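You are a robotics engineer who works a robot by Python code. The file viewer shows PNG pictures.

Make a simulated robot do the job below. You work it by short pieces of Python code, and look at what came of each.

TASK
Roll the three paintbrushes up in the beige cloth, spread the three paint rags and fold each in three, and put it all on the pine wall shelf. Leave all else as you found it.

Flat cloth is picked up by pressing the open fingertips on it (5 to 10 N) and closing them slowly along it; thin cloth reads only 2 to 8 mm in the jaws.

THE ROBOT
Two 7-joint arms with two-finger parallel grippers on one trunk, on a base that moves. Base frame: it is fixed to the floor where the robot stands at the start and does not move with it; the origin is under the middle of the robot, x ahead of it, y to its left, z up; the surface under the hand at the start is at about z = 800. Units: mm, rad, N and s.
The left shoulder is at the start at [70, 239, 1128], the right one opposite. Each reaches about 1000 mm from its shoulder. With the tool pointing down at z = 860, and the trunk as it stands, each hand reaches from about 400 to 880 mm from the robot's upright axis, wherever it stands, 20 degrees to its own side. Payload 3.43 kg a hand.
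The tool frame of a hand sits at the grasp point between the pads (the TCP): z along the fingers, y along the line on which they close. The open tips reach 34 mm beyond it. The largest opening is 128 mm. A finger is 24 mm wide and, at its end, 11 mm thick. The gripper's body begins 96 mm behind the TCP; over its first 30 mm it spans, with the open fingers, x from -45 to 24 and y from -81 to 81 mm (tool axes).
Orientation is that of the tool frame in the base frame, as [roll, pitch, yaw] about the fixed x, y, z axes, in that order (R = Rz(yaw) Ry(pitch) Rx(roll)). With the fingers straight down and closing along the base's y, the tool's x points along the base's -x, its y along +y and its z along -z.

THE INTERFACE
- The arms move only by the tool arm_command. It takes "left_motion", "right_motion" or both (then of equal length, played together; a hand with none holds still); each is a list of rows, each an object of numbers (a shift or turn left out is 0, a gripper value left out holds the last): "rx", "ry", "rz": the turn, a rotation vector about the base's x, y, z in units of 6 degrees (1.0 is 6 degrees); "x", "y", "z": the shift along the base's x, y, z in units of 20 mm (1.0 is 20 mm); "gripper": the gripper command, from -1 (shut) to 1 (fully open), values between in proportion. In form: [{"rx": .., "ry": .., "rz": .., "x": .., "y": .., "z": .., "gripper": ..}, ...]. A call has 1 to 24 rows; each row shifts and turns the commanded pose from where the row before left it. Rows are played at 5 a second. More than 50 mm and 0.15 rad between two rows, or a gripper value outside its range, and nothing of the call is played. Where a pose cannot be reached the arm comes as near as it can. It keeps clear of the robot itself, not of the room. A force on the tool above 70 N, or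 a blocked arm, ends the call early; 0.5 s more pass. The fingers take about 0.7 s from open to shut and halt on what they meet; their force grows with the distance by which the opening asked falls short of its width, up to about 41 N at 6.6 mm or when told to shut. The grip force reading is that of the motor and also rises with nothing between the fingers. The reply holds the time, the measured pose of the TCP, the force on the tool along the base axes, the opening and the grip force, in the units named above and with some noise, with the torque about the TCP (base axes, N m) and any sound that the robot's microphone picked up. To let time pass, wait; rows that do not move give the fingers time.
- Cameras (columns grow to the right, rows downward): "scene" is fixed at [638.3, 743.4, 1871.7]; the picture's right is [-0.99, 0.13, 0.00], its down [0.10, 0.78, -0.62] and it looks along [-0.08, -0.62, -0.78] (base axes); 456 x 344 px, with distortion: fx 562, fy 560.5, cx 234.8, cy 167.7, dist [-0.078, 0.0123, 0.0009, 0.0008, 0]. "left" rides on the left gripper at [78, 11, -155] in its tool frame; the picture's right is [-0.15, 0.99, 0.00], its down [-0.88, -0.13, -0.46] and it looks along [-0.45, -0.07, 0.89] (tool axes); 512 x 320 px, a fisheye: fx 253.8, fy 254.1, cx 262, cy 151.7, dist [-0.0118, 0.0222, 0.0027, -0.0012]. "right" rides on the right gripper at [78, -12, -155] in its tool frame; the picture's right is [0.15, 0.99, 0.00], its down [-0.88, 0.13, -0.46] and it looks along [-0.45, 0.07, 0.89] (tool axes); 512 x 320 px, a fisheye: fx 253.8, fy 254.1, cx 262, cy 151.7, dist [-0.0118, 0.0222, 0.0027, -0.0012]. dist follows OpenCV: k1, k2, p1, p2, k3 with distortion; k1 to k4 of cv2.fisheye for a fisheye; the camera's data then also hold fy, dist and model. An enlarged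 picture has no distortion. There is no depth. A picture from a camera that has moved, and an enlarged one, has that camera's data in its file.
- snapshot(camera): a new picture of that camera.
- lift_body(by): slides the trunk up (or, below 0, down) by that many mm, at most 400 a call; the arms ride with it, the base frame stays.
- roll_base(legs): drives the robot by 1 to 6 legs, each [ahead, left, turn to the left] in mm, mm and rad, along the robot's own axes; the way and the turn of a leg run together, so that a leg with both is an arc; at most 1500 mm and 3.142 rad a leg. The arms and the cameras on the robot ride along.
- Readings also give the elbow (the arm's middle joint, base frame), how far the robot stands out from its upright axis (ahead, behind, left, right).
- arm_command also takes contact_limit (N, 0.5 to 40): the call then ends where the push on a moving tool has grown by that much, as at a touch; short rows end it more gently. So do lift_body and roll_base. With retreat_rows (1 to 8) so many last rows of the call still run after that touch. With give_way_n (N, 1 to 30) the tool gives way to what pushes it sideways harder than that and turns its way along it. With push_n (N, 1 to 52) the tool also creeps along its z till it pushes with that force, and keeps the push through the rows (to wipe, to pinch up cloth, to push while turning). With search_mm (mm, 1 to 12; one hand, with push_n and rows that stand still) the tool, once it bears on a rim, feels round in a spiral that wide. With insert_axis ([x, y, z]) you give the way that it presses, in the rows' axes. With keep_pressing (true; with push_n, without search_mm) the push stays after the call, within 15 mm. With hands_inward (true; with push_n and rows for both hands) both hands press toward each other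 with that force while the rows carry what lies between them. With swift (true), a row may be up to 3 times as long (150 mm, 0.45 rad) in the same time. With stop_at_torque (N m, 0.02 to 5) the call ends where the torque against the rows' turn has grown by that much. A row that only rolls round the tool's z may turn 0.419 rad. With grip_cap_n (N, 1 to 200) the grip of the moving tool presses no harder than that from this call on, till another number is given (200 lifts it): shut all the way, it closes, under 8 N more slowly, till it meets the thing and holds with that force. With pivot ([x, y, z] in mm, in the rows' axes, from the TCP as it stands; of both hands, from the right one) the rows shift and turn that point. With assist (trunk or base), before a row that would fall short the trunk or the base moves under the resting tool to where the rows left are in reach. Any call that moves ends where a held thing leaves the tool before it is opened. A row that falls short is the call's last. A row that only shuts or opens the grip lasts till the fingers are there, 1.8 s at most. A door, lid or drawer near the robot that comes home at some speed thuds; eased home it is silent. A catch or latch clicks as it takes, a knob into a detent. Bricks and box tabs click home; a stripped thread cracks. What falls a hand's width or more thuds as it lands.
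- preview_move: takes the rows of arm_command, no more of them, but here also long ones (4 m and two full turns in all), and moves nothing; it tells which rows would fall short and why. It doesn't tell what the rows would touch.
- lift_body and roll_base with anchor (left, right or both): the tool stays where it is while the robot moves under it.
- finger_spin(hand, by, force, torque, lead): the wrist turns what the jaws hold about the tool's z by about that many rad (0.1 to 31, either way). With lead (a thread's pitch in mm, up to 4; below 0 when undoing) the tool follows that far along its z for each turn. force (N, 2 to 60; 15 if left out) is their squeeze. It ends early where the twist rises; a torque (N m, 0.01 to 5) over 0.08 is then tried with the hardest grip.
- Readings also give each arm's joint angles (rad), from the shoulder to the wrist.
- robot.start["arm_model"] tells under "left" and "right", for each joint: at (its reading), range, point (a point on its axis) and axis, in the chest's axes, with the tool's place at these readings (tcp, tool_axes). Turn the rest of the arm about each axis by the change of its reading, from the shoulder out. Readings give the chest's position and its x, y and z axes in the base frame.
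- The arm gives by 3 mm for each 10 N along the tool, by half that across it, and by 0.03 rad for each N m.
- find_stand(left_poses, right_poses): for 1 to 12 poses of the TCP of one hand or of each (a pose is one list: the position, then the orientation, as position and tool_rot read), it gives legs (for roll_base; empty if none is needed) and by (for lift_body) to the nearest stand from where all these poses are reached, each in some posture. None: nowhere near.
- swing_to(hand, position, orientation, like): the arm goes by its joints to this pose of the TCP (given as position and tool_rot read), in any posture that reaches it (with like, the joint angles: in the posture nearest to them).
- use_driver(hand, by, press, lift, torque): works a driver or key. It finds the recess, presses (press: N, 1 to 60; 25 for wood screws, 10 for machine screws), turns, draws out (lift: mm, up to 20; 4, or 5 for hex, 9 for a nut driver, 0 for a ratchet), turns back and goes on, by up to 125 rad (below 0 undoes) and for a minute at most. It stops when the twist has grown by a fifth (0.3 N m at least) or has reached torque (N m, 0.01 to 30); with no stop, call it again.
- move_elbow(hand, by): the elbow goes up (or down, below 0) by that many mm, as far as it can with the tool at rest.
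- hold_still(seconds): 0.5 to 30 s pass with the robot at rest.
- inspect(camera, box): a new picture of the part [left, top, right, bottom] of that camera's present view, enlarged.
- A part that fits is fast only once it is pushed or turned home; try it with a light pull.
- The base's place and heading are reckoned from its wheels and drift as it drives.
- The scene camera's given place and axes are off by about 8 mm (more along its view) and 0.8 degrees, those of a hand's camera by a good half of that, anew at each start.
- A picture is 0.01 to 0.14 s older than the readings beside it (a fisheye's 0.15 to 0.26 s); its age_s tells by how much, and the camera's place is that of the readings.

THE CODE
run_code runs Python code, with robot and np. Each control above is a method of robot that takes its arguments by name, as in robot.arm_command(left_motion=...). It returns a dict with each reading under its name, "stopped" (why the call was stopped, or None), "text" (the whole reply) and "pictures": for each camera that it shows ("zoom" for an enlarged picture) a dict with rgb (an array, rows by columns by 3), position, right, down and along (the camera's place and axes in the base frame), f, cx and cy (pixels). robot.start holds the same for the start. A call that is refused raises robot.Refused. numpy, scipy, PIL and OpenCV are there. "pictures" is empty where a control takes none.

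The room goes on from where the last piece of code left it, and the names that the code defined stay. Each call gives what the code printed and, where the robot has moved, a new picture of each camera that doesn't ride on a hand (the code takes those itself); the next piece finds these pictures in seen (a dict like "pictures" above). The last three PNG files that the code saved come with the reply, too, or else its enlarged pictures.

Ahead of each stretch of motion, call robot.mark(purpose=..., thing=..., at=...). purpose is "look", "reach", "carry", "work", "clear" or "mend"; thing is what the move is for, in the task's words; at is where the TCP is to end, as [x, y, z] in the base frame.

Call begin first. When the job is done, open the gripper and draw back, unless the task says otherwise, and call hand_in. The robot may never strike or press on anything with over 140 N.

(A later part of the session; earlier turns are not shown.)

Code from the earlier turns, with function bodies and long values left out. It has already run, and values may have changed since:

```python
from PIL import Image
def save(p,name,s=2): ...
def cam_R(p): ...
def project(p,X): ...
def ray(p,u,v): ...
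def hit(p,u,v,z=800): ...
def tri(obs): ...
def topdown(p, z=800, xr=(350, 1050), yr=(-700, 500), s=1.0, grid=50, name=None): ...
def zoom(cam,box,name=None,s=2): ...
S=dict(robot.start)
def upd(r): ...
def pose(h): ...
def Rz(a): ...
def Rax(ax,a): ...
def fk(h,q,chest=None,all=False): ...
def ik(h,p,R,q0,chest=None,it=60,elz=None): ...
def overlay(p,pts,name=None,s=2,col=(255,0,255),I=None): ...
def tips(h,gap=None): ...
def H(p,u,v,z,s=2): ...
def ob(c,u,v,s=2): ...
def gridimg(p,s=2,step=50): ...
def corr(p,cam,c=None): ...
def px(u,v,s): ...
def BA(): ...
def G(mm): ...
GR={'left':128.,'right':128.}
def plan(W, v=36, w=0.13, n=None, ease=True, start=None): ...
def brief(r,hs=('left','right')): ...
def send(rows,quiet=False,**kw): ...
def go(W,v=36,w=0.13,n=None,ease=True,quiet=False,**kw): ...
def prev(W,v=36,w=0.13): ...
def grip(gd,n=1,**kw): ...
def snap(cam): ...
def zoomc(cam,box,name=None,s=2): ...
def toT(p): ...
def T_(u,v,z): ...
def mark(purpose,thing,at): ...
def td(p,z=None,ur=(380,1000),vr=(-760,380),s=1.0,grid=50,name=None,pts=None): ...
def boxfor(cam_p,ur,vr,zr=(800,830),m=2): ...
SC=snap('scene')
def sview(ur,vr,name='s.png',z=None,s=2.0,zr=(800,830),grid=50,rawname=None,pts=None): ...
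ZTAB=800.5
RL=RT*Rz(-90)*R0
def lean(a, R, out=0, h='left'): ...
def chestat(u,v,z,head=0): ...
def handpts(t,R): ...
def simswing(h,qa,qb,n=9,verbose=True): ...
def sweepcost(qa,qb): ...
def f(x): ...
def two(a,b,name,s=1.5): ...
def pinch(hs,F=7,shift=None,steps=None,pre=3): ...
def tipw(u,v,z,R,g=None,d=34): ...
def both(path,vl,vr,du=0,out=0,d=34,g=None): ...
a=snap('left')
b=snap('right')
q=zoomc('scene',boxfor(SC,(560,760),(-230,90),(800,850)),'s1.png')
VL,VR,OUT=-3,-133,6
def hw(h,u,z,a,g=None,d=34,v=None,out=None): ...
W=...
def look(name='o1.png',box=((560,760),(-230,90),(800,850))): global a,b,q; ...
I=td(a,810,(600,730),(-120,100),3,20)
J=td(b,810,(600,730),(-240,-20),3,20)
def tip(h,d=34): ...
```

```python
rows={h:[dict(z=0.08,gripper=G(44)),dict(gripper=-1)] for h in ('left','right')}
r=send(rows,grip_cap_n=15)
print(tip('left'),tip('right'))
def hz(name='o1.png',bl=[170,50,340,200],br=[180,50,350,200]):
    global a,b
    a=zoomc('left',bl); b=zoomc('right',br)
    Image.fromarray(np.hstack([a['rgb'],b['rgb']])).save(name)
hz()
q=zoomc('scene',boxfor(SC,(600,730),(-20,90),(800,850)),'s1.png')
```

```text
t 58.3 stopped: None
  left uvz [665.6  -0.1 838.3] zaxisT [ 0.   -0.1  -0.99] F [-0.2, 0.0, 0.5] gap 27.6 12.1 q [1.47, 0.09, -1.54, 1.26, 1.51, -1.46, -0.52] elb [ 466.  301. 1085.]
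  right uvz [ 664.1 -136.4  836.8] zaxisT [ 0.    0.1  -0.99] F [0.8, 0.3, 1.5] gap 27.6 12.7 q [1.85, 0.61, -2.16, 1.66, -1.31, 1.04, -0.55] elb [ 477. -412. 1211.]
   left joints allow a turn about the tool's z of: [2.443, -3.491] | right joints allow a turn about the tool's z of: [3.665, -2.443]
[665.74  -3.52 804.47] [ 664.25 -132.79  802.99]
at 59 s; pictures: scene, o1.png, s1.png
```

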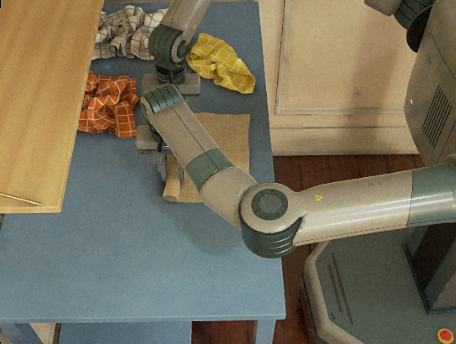

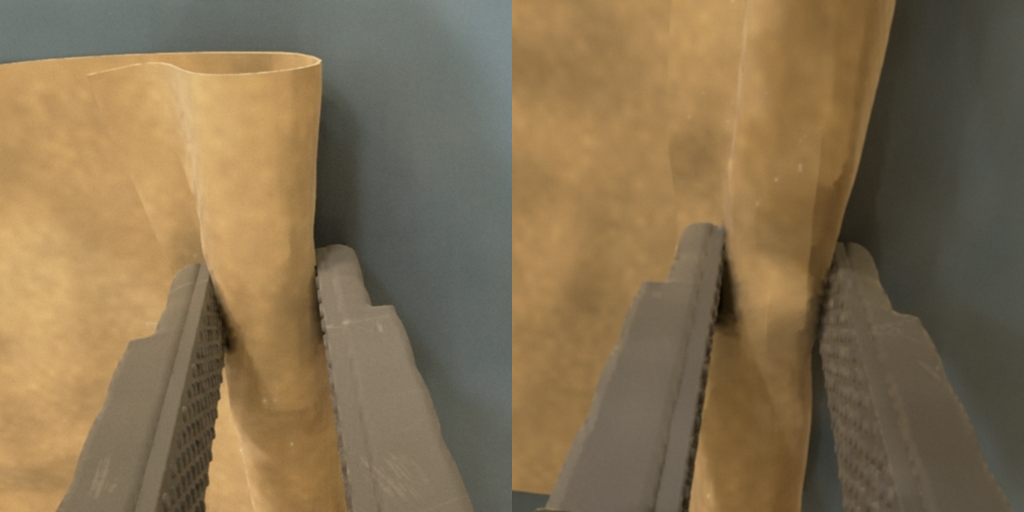

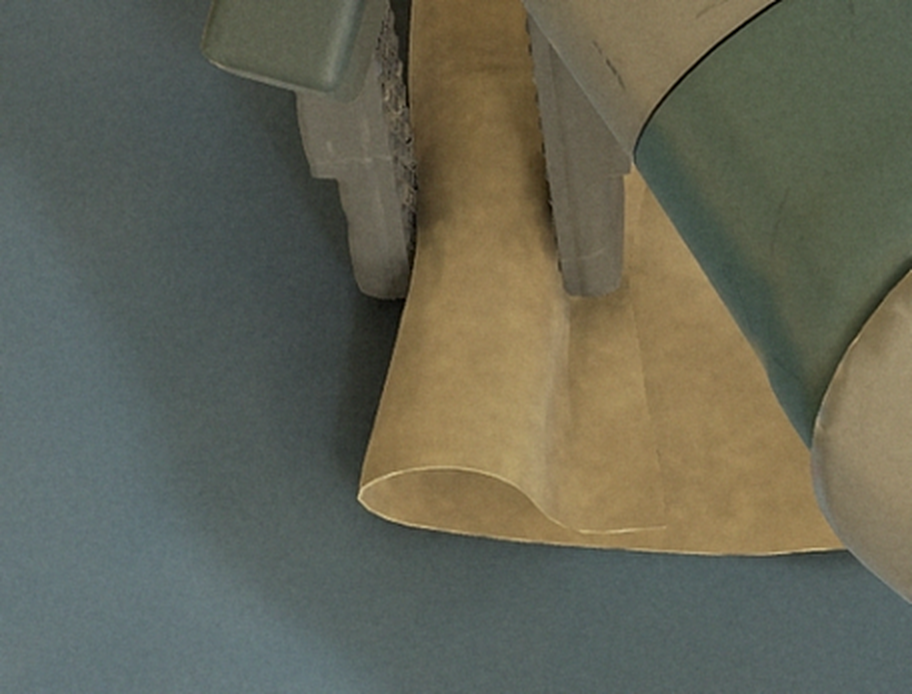

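```python
t0L=tip('left'); t0R=tip('right')
path=[(-2,10,14),(-5,17.5,28),(-8,22,42),(-11,24.5,55)]
W={'left':[hw('left',665+du,804+dz,a_,v=-3.5) for du,dz,a_ in path],'right':[hw('right',664+du,803.3+dz,a_) for du,dz,a_ in path]}
prev(W)
mark('work','beige cloth',W['left'][-1][0])
r=go(W,v=14,w=0.12)
look()
AW=(a,b)
```

```text
every row is in reach
t 64.0 stopped: None
  left uvz [626.7   1.6 847.2] zaxisT [ 0.81 -0.11 -0.57] F [-1.5, -0.4, -2.5] gap 27.0 12.3 q [1.43, 0.22, -1.83, 2.03, 0.35, -1.48, 0.26] elb [ 452.  357. 1058.]
  right uvz [ 626.3 -136.1  848.3] zaxisT [ 0.79  0.1  -0.6 ] F [-3.1, 0.1, -0.1] gap 27.3 12.0 q [1.58, 0.79, -2.04, 2.33, -2.85, 1.39, 0.35] elb [ 449. -475. 1113.]
   left joints allow a turn about the tool's z of: [4.189, -3.665] | right joints allow a turn about the tool's z of: [2.967, -3.491]
at 65 s; pictures: scene, o1.png, s1.png
```

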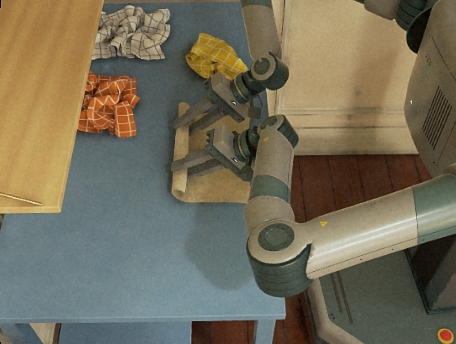

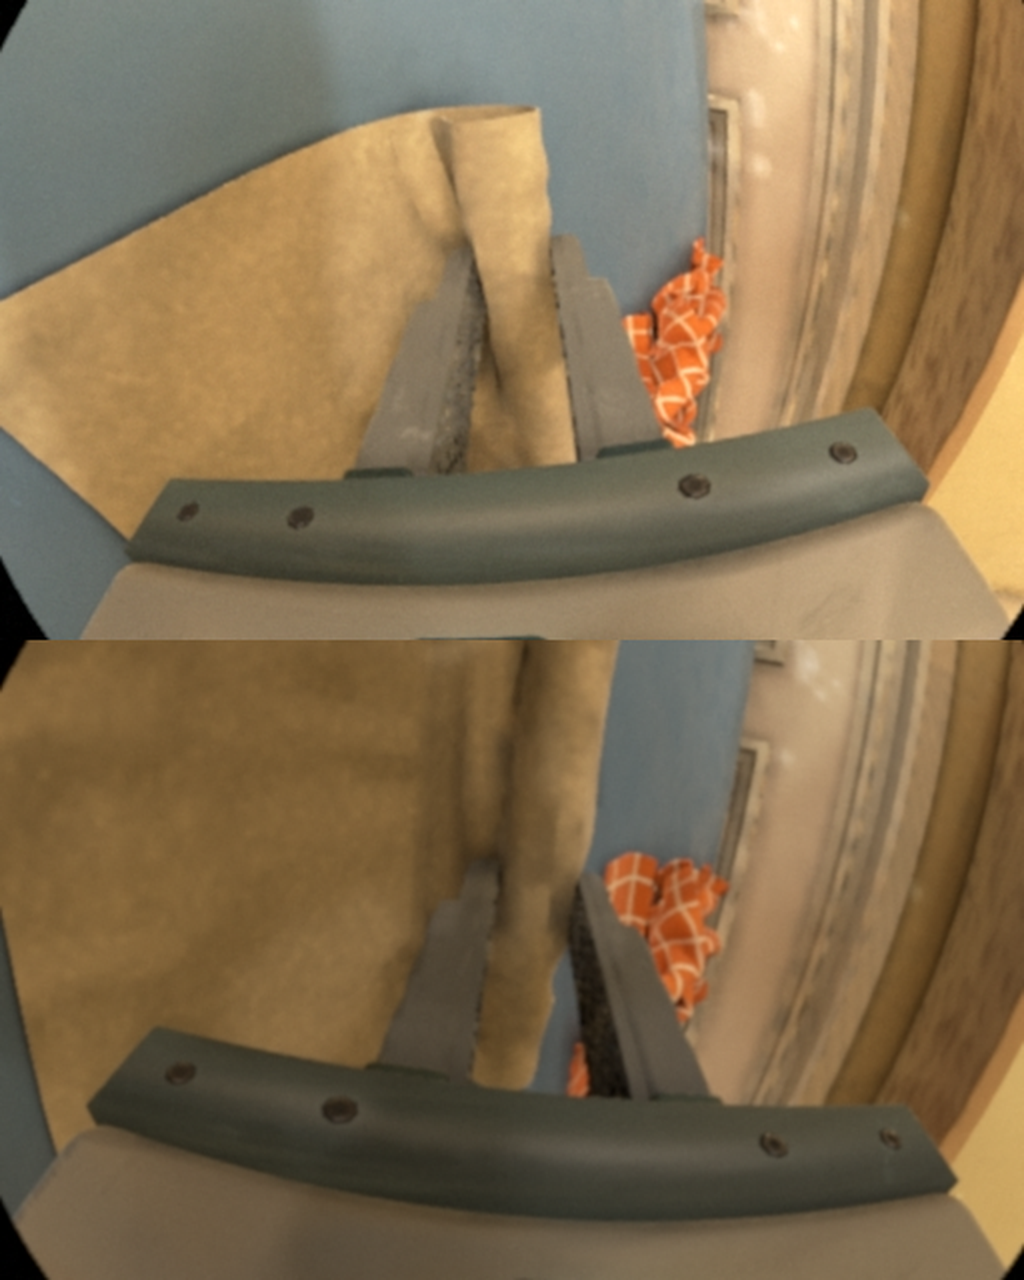

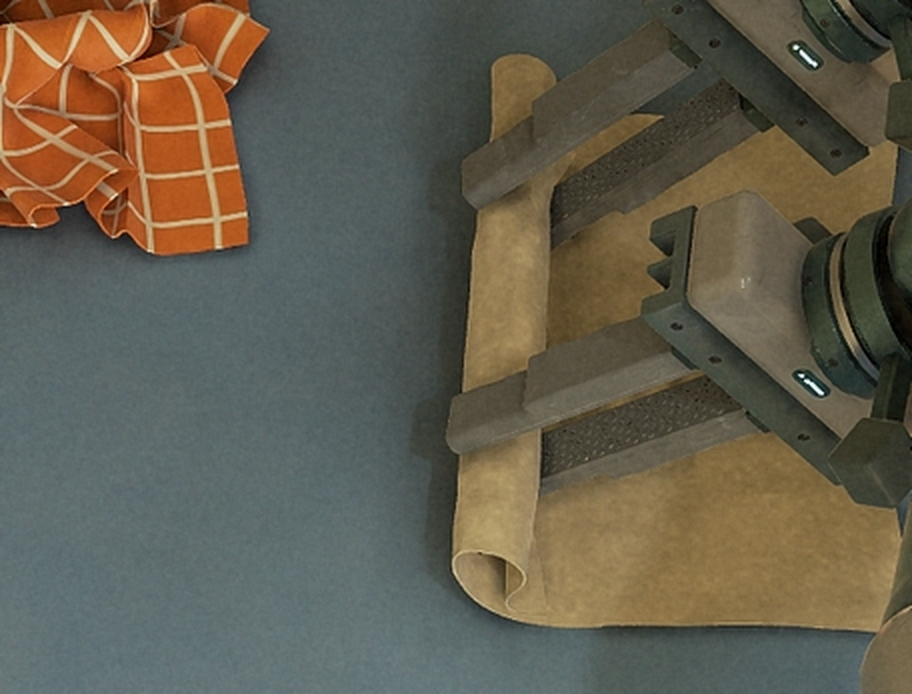

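```python
def uzline(p,u,v,s=2):
    d=toT(ray(p,*px(u,v,s))); c=toT(p['position']); return c,d
def isect(l1,l2):
    (c1,d1),(c2,d2)=l1,l2
    t=np.linalg.solve(np.array([[d1[0],-d2[0]],[d1[2],-d2[2]]]),[c2[0]-c1[0],c2[2]-c1[2]]); return c1+t[0]*d1,c2+t[1]*d2
SC=snap('scene')
zz=zoomc('left',[420,60,512,300],'o1.png'); 
print(toT(H(a,703,200,ZTAB)),toT(H(b,745,740-640,ZTAB)))
for nm,(u,v) in dict(under_back=(922,120),under_back2=(905,330),front_lo=(1010,268),front_lo2=(930,450),front_hi=(1020,292),front_hi2=(945,460)).items():
    l=uzline(a,u,v); t=(1035-l[0][0])/l[1][0]; print(nm,'on wall',l[0]+t*l[1],'x scene lo',isect(l,uzline(SC,164,200))[0],'x scene hi',isect(l,uzline(SC,156,200))[0])
zs2=zoomc('scene',[0,160,90,230],'s1.png')
```

```text
[1020.62 -122.29  800.5 ] [1056.37  -19.32  800.5 ]
under_back on wall [1035.     -5.93 1021.87] x scene lo [853.43  29.54 993.64] x scene hi [861.75  27.92 994.94]
under_back2 on wall [1035.   -238.54 1054.62] x scene lo [ 846.49 -117.23 1013.41] x scene hi [ 854.45 -122.35 1015.15]
front_lo on wall [1035.   -134.84 1150.24] x scene lo [ 827.76  -42.88 1066.76] x scene hi [ 834.78  -46.   1069.59]
front_lo2 on wall [1035.   -409.47 1152.46] x scene lo [ 827.35 -207.45 1067.93] x scene hi [ 834.35 -214.27 1070.78]
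front_hi on wall [1035.   -158.43 1171.54] x scene lo [ 823.87  -55.15 1077.83] x scene hi [ 830.71  -58.49 1080.87]
front_hi2 on wall [1035.   -420.36 1180.69] x scene lo [ 822.23 -208.9  1082.5 ] x scene hi [ 828.99 -215.62 1085.62]
at 68 s; pictures: o1.png, s1.png
```

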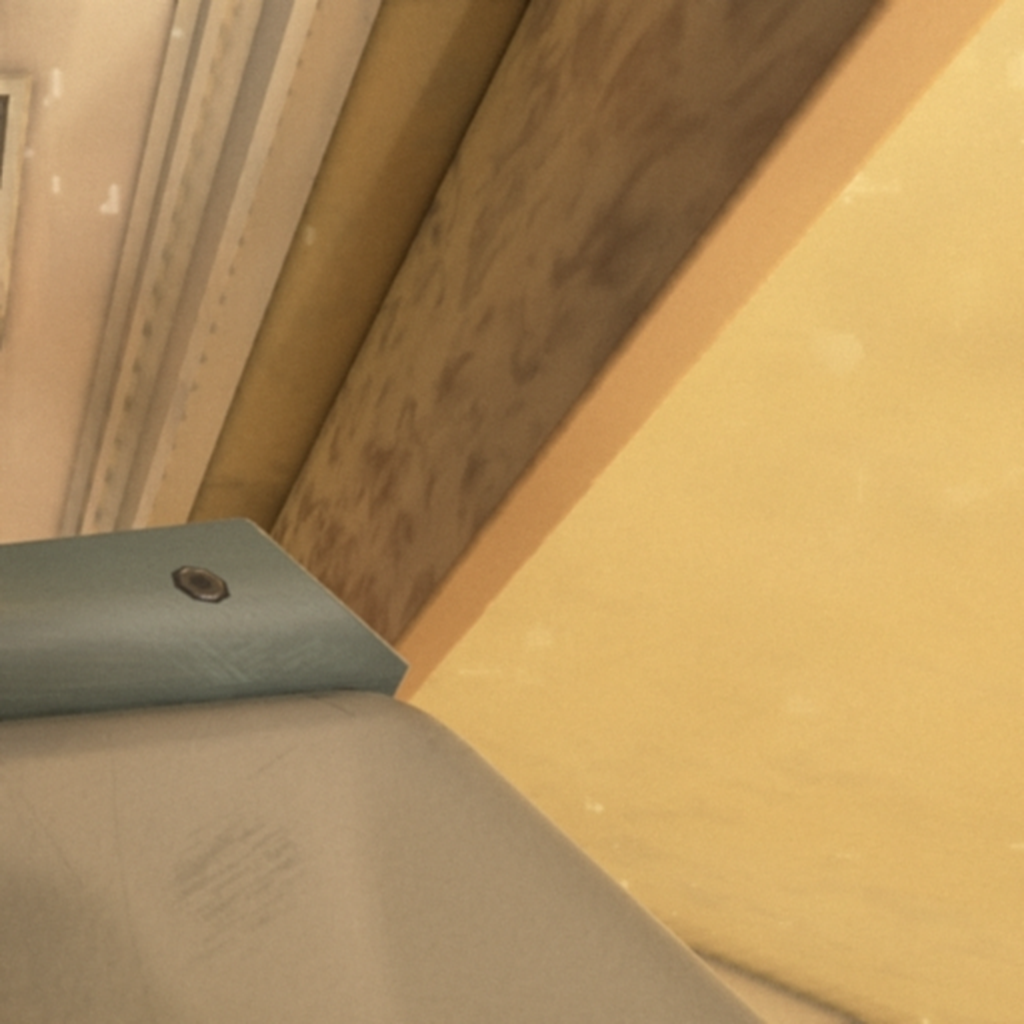

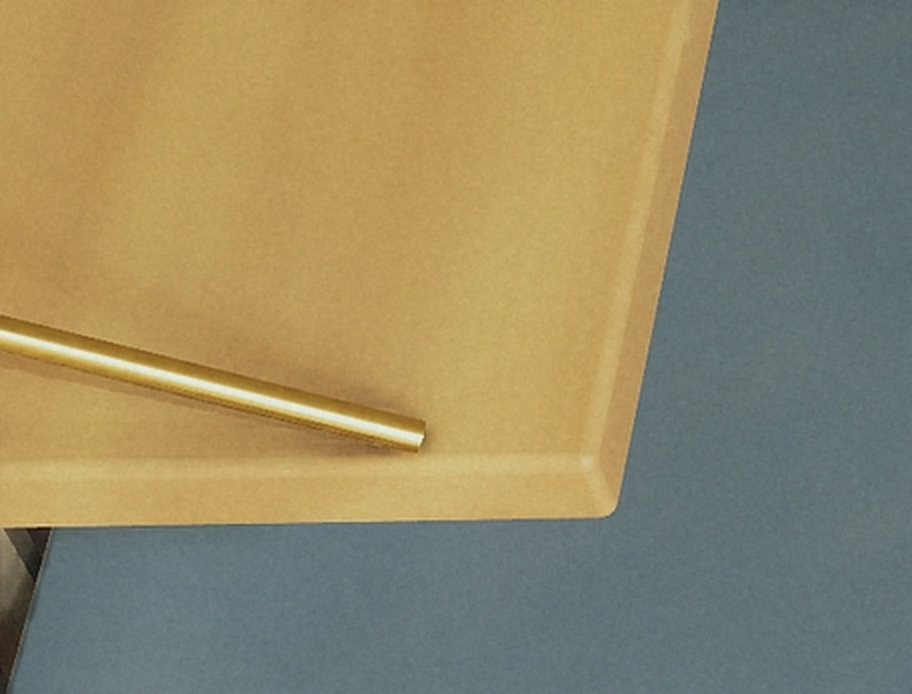

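```python
def e1(a): return np.array([-np.sin(np.radians(a)),np.cos(np.radians(a))])
def e2(a): return np.array([np.cos(np.radians(a)),np.sin(np.radians(a))])
def orb(h,C,a,depth,off=0,g=None):
    p=np.array(C)-depth*e1(a)+off*e2(a); return hw(h,p[0],p[1],a,g)
def regrasp_path(h,C,a0,a1,d0,d1,g0,gw=52,off1=0):
    return [orb(h,C,a0,d0-2,4,g0+13),orb(h,C,a0-4,-7,1,gw-2),orb(h,C,(a0+a1)/2,-12,0,gw+2),orb(h,C,a1+3,-5,off1,gw),orb(h,C,a1,d1,off1,gw-4)]
def showwrist(W):
    for h in W:
        print(h,[toT(p-R.apply([0,0,238])).round().tolist() for p,R,*_ in W[h]])
C=(647.5,832.6)
W={'left':regrasp_path('left',C,55,-22,8,9,27,off1=2)}
showwrist(W); prev(W)
```

```text
left [[433.0, 25.0, 988.0], [432.0, 25.0, 1008.0], [567.0, 25.0, 1103.0], [739.0, 25.0, 1092.0], [747.0, 25.0, 1074.0]]
every row is in reach
at 70 s; pictures: scene
```

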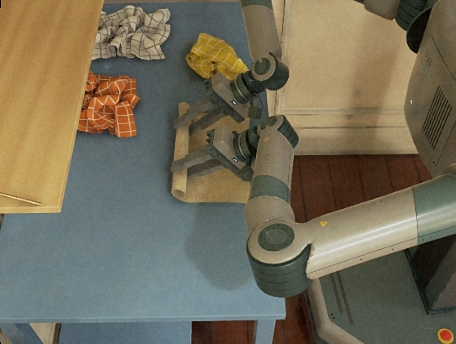

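```python
def regrasp(h,C,a0,a1,d0,d1,gw=52,off1=0,cap=15):
    g0=S[h+'_finger_gap']; GR[h]=g0+7
    W={h:regrasp_path(h,C,a0,a1,d0,d1,g0,gw,off1)}
    rows,_=plan(W,v=16,w=0.135)
    rows[h]=[dict(gripper=G(g0+7))]+rows[h]
    r=send(rows,quiet=True)
    if r['stopped']: brief(r,[h]); return r
    return r
def shut(h,cap=15):
    hs=[h] if isinstance(h,str) else h
    return send({k:[dict(gripper=-1)] for k in hs},grip_cap_n=cap)
r=regrasp('left',C,55,-22,8,9,off1=2); brief(r)
hz(); q=zoomc('scene',boxfor(SC,(600,730),(-120,90),(800,850)),'s1.png')
```

```text
t 76.3 stopped: None
  left uvz [658.1  -1.1 854.8] zaxisT [-0.37 -0.11 -0.92] F [1.2, 0.7, 0.7] gap 47.1 0.1 q [1.47, -0.08, -1.5, 0.78, 1.78, -1.75, -0.78] elb [ 470.  228. 1087.]
  right uvz [ 626.2 -136.   848.1] zaxisT [ 0.79  0.1  -0.6 ] F [-1.9, 0.6, -0.1] gap 27.3 13.2 q [1.57, 0.78, -2.04, 2.33, -2.86, 1.39, 0.35] elb [ 450. -473. 1114.]
   left joints allow a turn about the tool's z of: [2.094, -3.84]
at 77 s; pictures: scene, o1.png, s1.png
```

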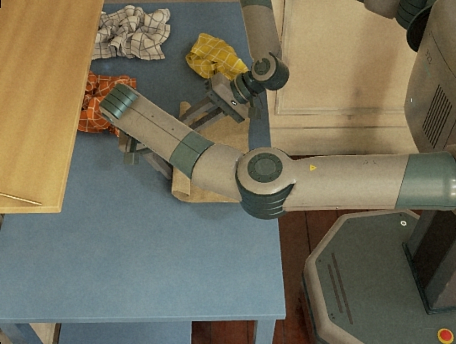

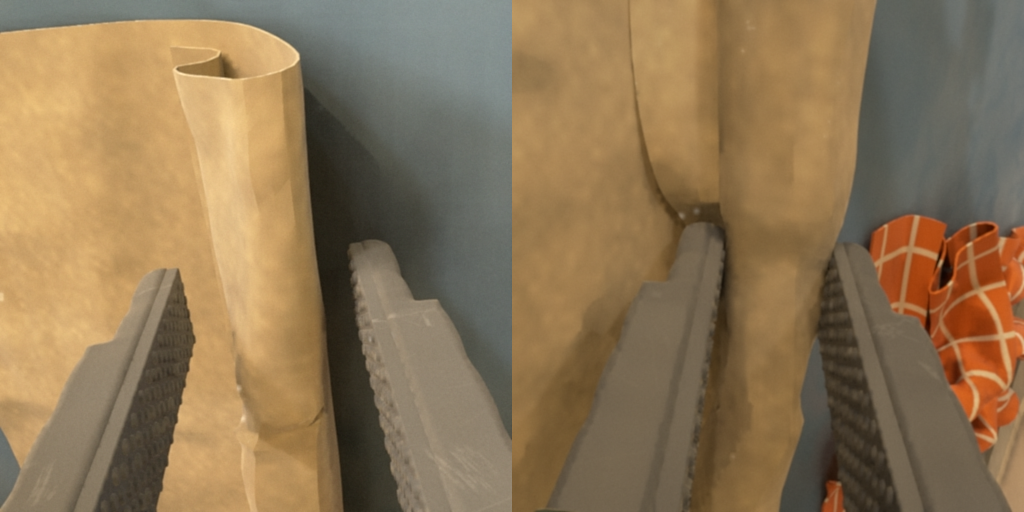

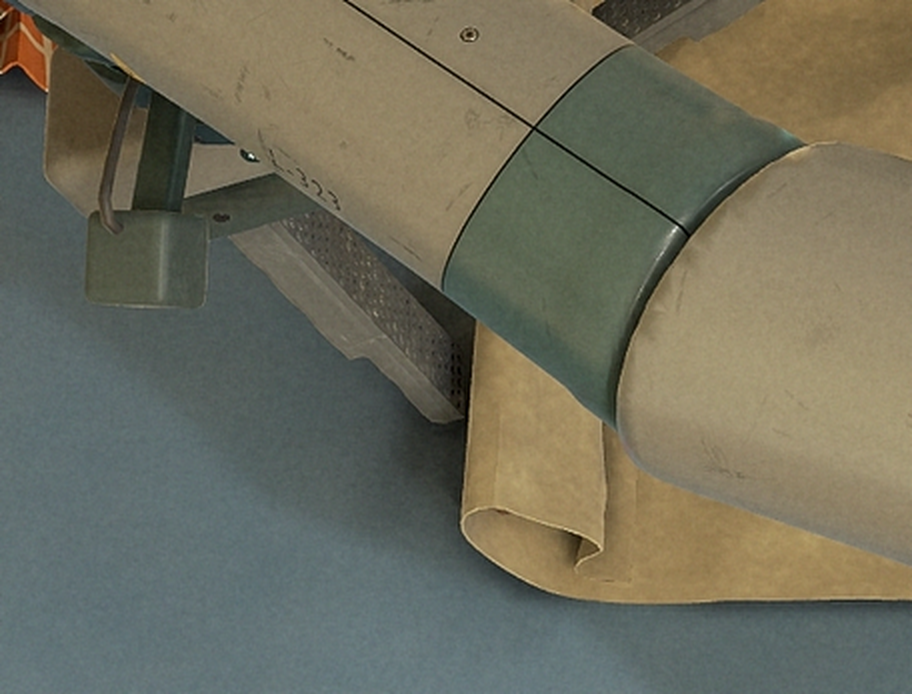

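```python
rows,_=plan({'left':[orb('left',C,-22,12,2,40)]},n=1); rows['left'].append(dict(gripper=-1))
r=send(rows,grip_cap_n=15); brief(r,['right'])
hz(); q=zoomc('scene',boxfor(SC,(600,730),(-120,90),(800,850)),'s1.png')
```

```text
t 82.4 stopped: None
  left uvz [658.    1.4 852.1] zaxisT [-0.38 -0.1  -0.92] F [2.4, 1.5, 1.2] gap 13.3 11.8 q [1.46, -0.08, -1.5, 0.77, 1.78, -1.76, -0.79] elb [ 469.  227. 1085.]
   left joints allow a turn about the tool's z of: [2.094, -3.84]
t 82.4 stopped: None
  right uvz [ 626.2 -136.4  848. ] zaxisT [ 0.79  0.1  -0.6 ] F [-2.6, -0.2, -0.6] gap 27.3 13.0 q [1.57, 0.78, -2.04, 2.33, -2.86, 1.39, 0.35] elb [ 450. -474. 1114.]
   left joints allow a turn about the tool's z of: [2.094, -3.84]
at 83 s; pictures: scene, o1.png, s1.png
```

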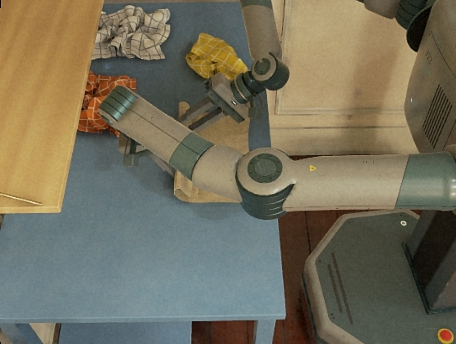

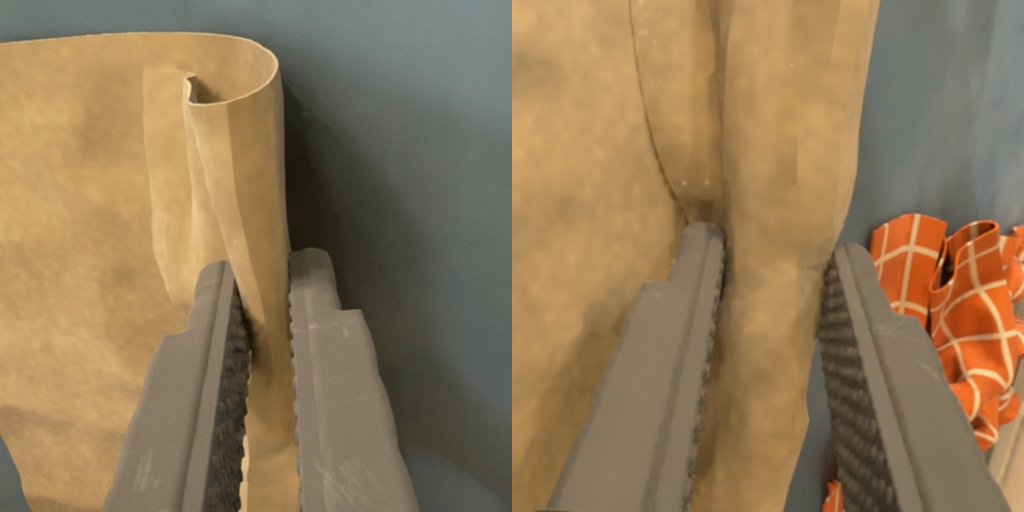

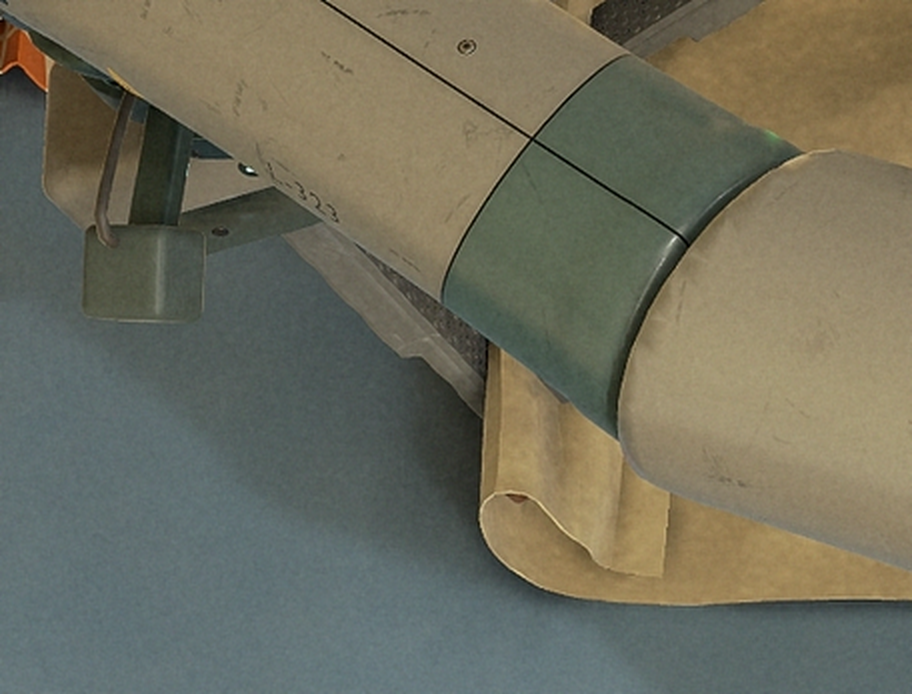

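```python
q=zoomc('scene',boxfor(SC,(615,680),(10,80),(800,845)),'s1.png')
a=zoomc('left',[205,45,285,145],'o1.png')
b=zoomc('right',[200,0,340,160],'o2.png')
```

```text
at 86 s; pictures: s1.png, o1.png, o2.png
```

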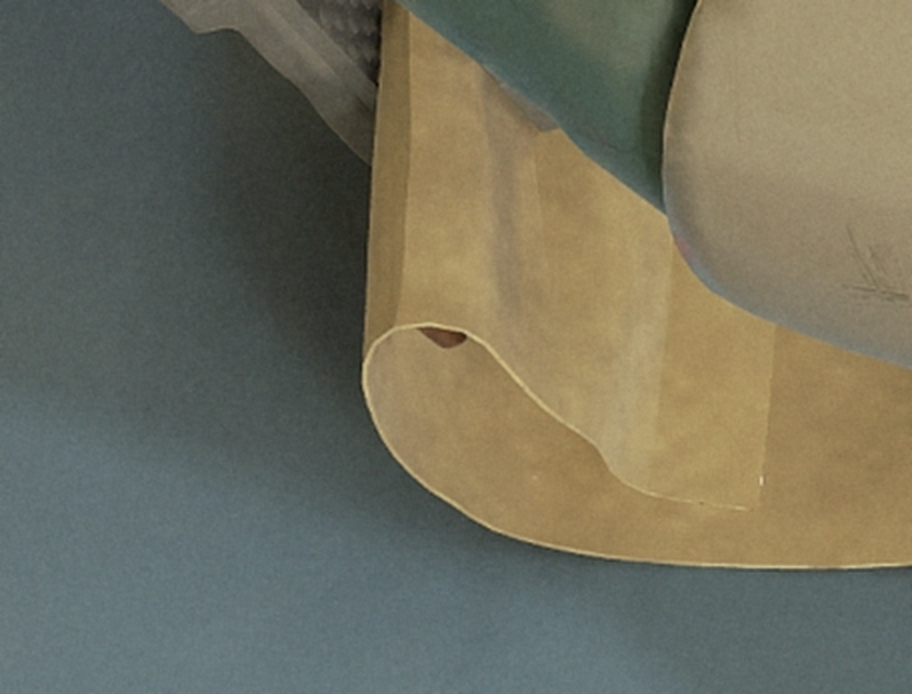

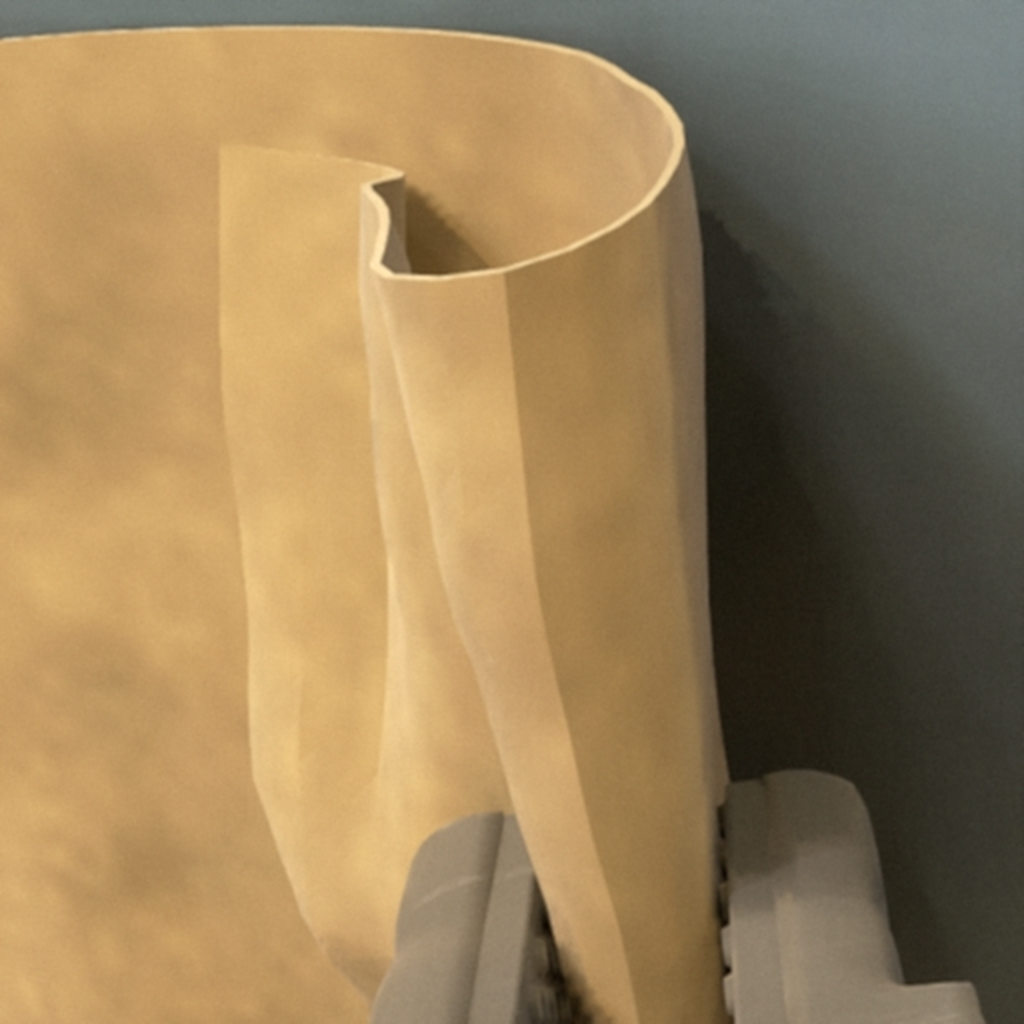

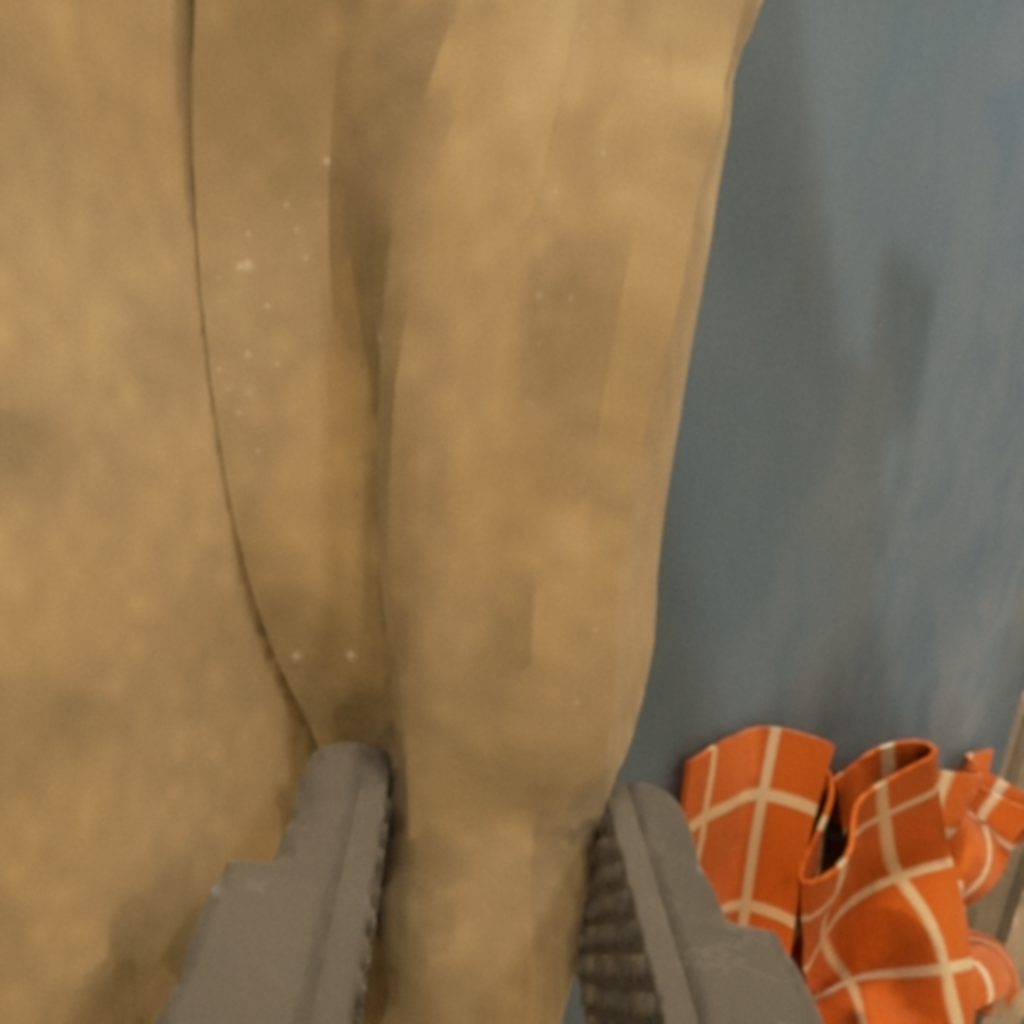

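```python
r=regrasp('right',C,53,-22,8,12,off1=2); 
r=shut('right'); brief(r,['left']); print(tip('left'),tip('right'))
hz(br=[150,80,380,260]); q=zoomc('scene',boxfor(SC,(600,730),(-120,90),(800,850)),'s1.png')
```

```text
t 95.2 stopped: None
  right uvz [ 657.2 -136.6  852.4] zaxisT [-0.38  0.11 -0.92] F [-2.3, -2.7, 1.9] gap 20.5 12.4 q [1.66, 0.55, -1.89, 1.3, -1.06, 1.52, -0.77] elb [ 497. -383. 1151.]
   right joints allow a turn about the tool's z of: [4.014, -2.269]
t 95.2 stopped: None
  left uvz [659.3   1.2 851.7] zaxisT [-0.37 -0.1  -0.92] F [4.3, 1.2, 0.6] gap 11.2 18.7 q [1.46, -0.08, -1.5, 0.77, 1.77, -1.76, -0.78] elb [ 469.  227. 1085.]
   right joints allow a turn about the tool's z of: [4.014, -2.269]
[646.77  -2.29 820.3 ] [ 644.33 -133.05  821.14]
at 95 s; pictures: scene, o1.png, s1.png
```

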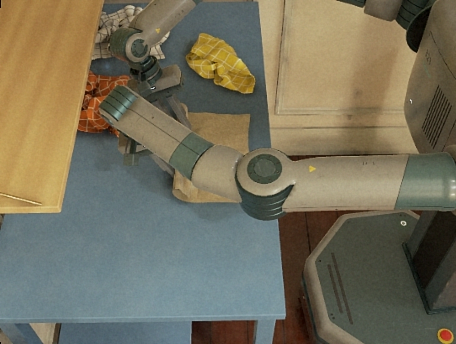

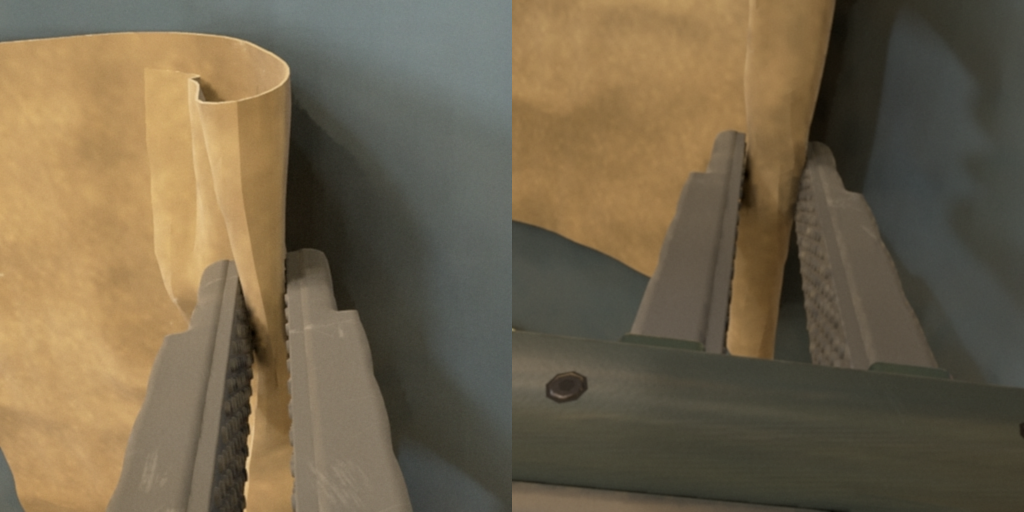

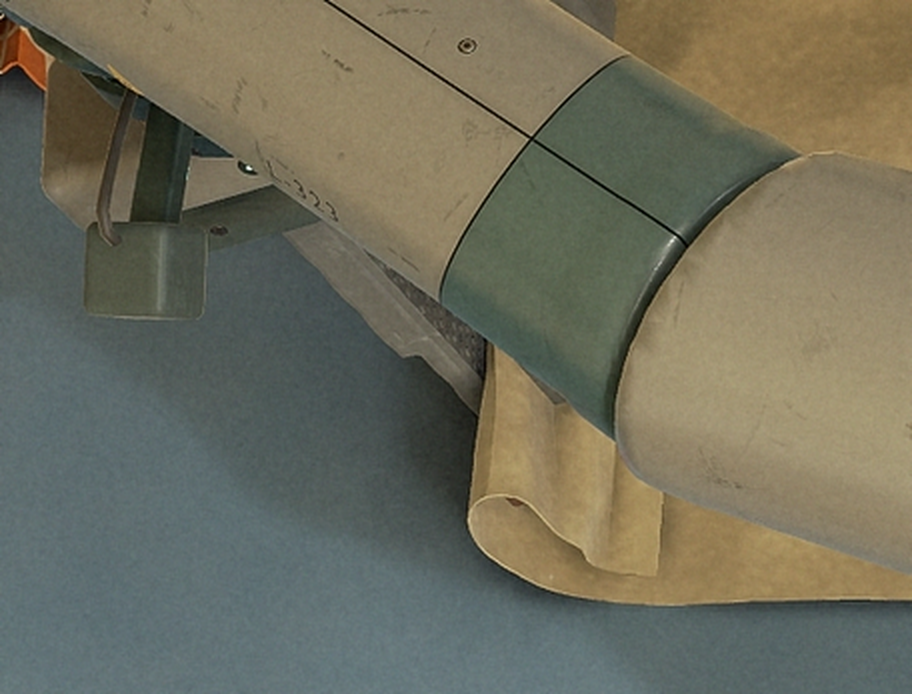

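```python
path=[(645.5,822,-8),(643,824,12),(640,825,33),(636,823.5,55)]
W={'left':[hw('left',u+1,z-0.5,a_,v=-2.5) for u,z,a_ in path],'right':[hw('right',u-1,z,a_) for u,z,a_ in path]}
mark('work','beige cloth',W['left'][-1][0])
r=go(W,v=16,w=0.13)
look(box=((560,720),(-230,90),(800,850)))
q=zoomc('scene',boxfor(SC,(590,680),(-10,80),(800,845)),'s2.png')
```

```text
t 98.1 stopped: None
  left uvz [608.3   1.5 844.3] zaxisT [ 0.81 -0.1  -0.57] F [1.3, 1.1, 0.6] gap 11.4 16.3 q [1.45, 0.21, -1.87, 2.07, 0.34, -1.52, 0.31] elb [ 454.  351. 1066.]
  right uvz [ 608.6 -137.3  844. ] zaxisT [ 0.78  0.1  -0.62] F [-4.4, -1.7, -2.0] gap 20.5 15.3 q [1.56, 0.79, -2.04, 2.37, -2.86, 1.42, 0.37] elb [ 447. -477. 1108.]
   right hand out of reach, approached as far as the arm can: row 12 (row 12: joint 5 at its end (1 is at the shoulder); short by 3.0 mm and 0.052 rad) | left joints allow a turn about the tool's z of: [4.189, -3.665] | right joints allow a turn about the tool's z of: [2.967, -3.491]
at 98 s; pictures: scene, o1.png, s1.png, s2.png
```

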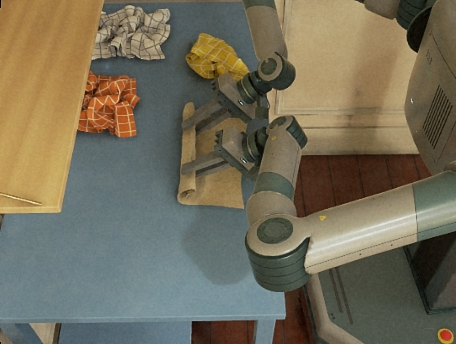

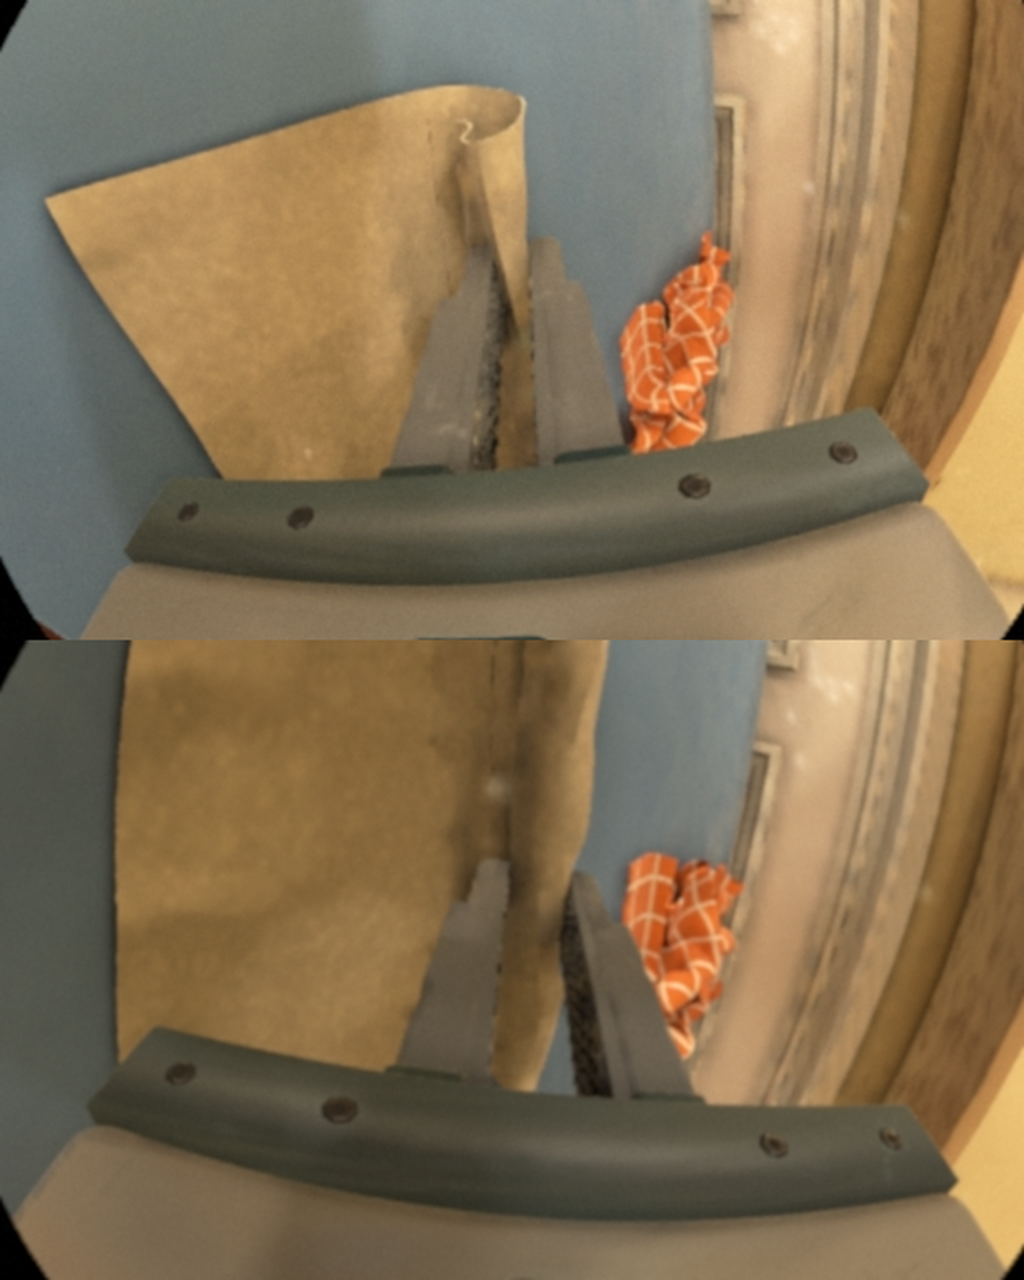

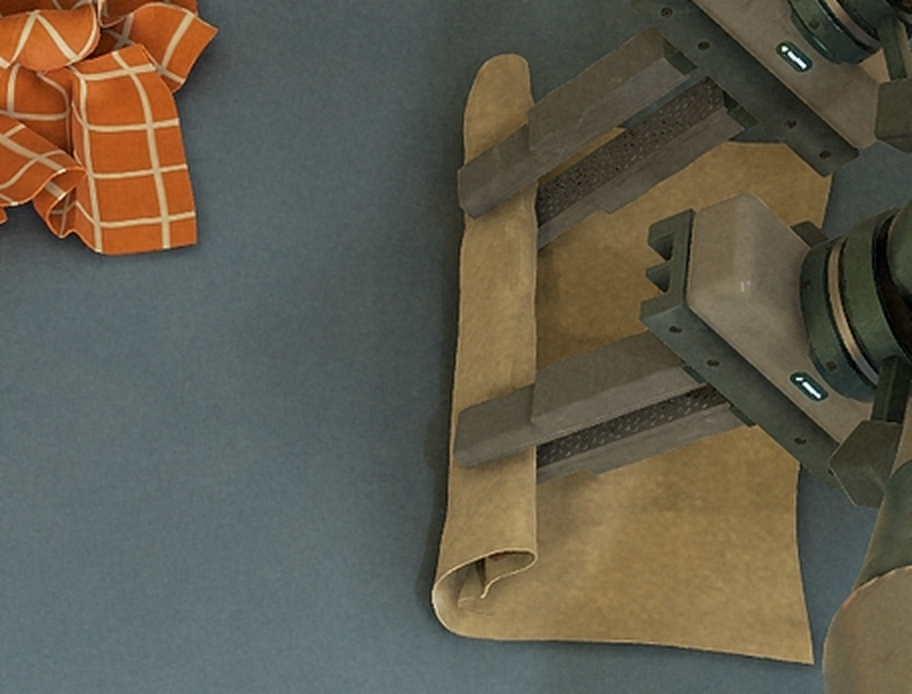

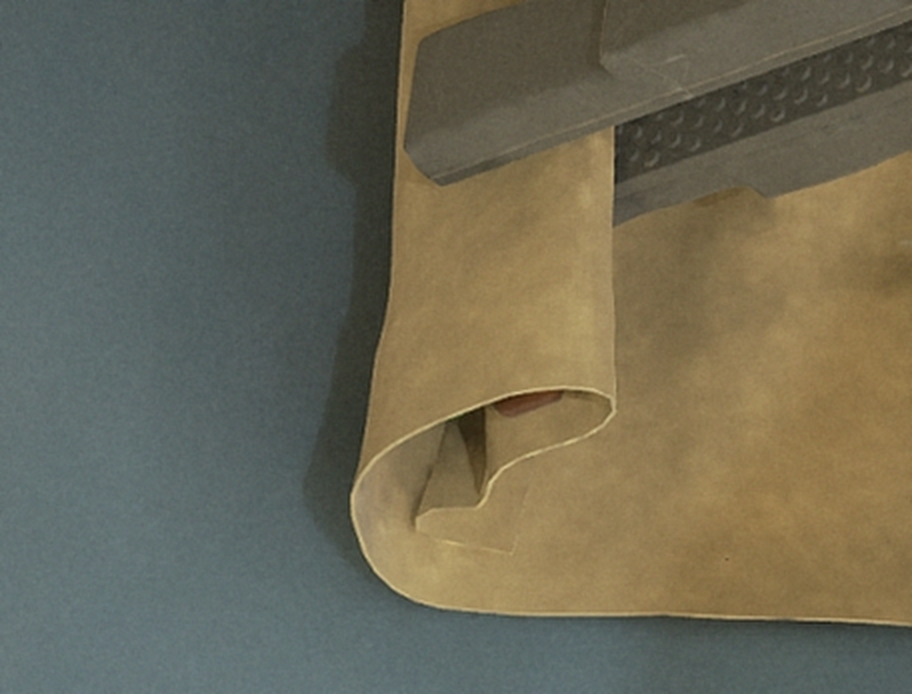

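```python
def release_to(uc,a0=53,zc=835,gopen=66):
    W={}
    for h in ('left','right'):
        t=tip(h); g=S[h+'_finger_gap']; p=np.array([t[0],t[2]])
        p1=p+14*e1(a0)+np.array([0,-4])+3*e2(a0); p2=p+34*e1(a0)+np.array([0,-8])+6*e2(a0)
        W[h]=[hw(h,p1[0],p1[1],a0,g+14),hw(h,p2[0],p2[1],a0-3,g+20),hw(h,(p2[0]+uc)/2,zc+12,a0/2,gopen-8),hw(h,uc,zc,0,gopen)]
        GR[h]=g+8
    rows,_=plan(W,v=16,w=0.135)
    for h in rows: rows[h]=[dict(gripper=G(GR[h]))]+rows[h]
    return send(rows)
r=release_to(632)
def look2():
    global a,b,q
    a=snap('left'); b=snap('right')
    I=td(a,812,(490,700),(-100,110),3,20); J=td(b,812,(490,700),(-240,-30),3,20)
    Image.fromarray(np.hstack([np.array(I),np.array(J)])).save('o2.png')
    t=tip('left'); q=zoomc('scene',boxfor(SC,(t[0]-50,t[0]+50),(-10,90),(800,845)),'s2.png')
look2()
```

```text
t 100.2 stopped: None
  left uvz [602.5   0.4 847.4] zaxisT [ 0.8  -0.1  -0.59] F [-2.1, -1.3, -2.4] gap 23.4 0.0 q [1.45, 0.21, -1.86, 2.08, 0.37, -1.53, 0.3] elb [ 456.  350. 1069.]
  right uvz [ 606.5 -137.1  846.7] zaxisT [ 0.79  0.1  -0.61] F [-1.6, 0.5, 0.1] gap 32.5 0.1 q [1.58, 0.78, -2.07, 2.38, -2.87, 1.42, 0.4] elb [ 449. -475. 1115.]
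   right hand out of reach, approached as far as the arm can: row 2 (row 2: joint 5 at its end (1 is at the shoulder); short by 3.0 mm and 0.017 rad) | left joints allow a turn about the tool's z of: [4.189, -3.665] | right joints allow a turn about the tool's z of: [2.967, -3.491]
at 100 s; pictures: scene, o2.png, s2.png
```

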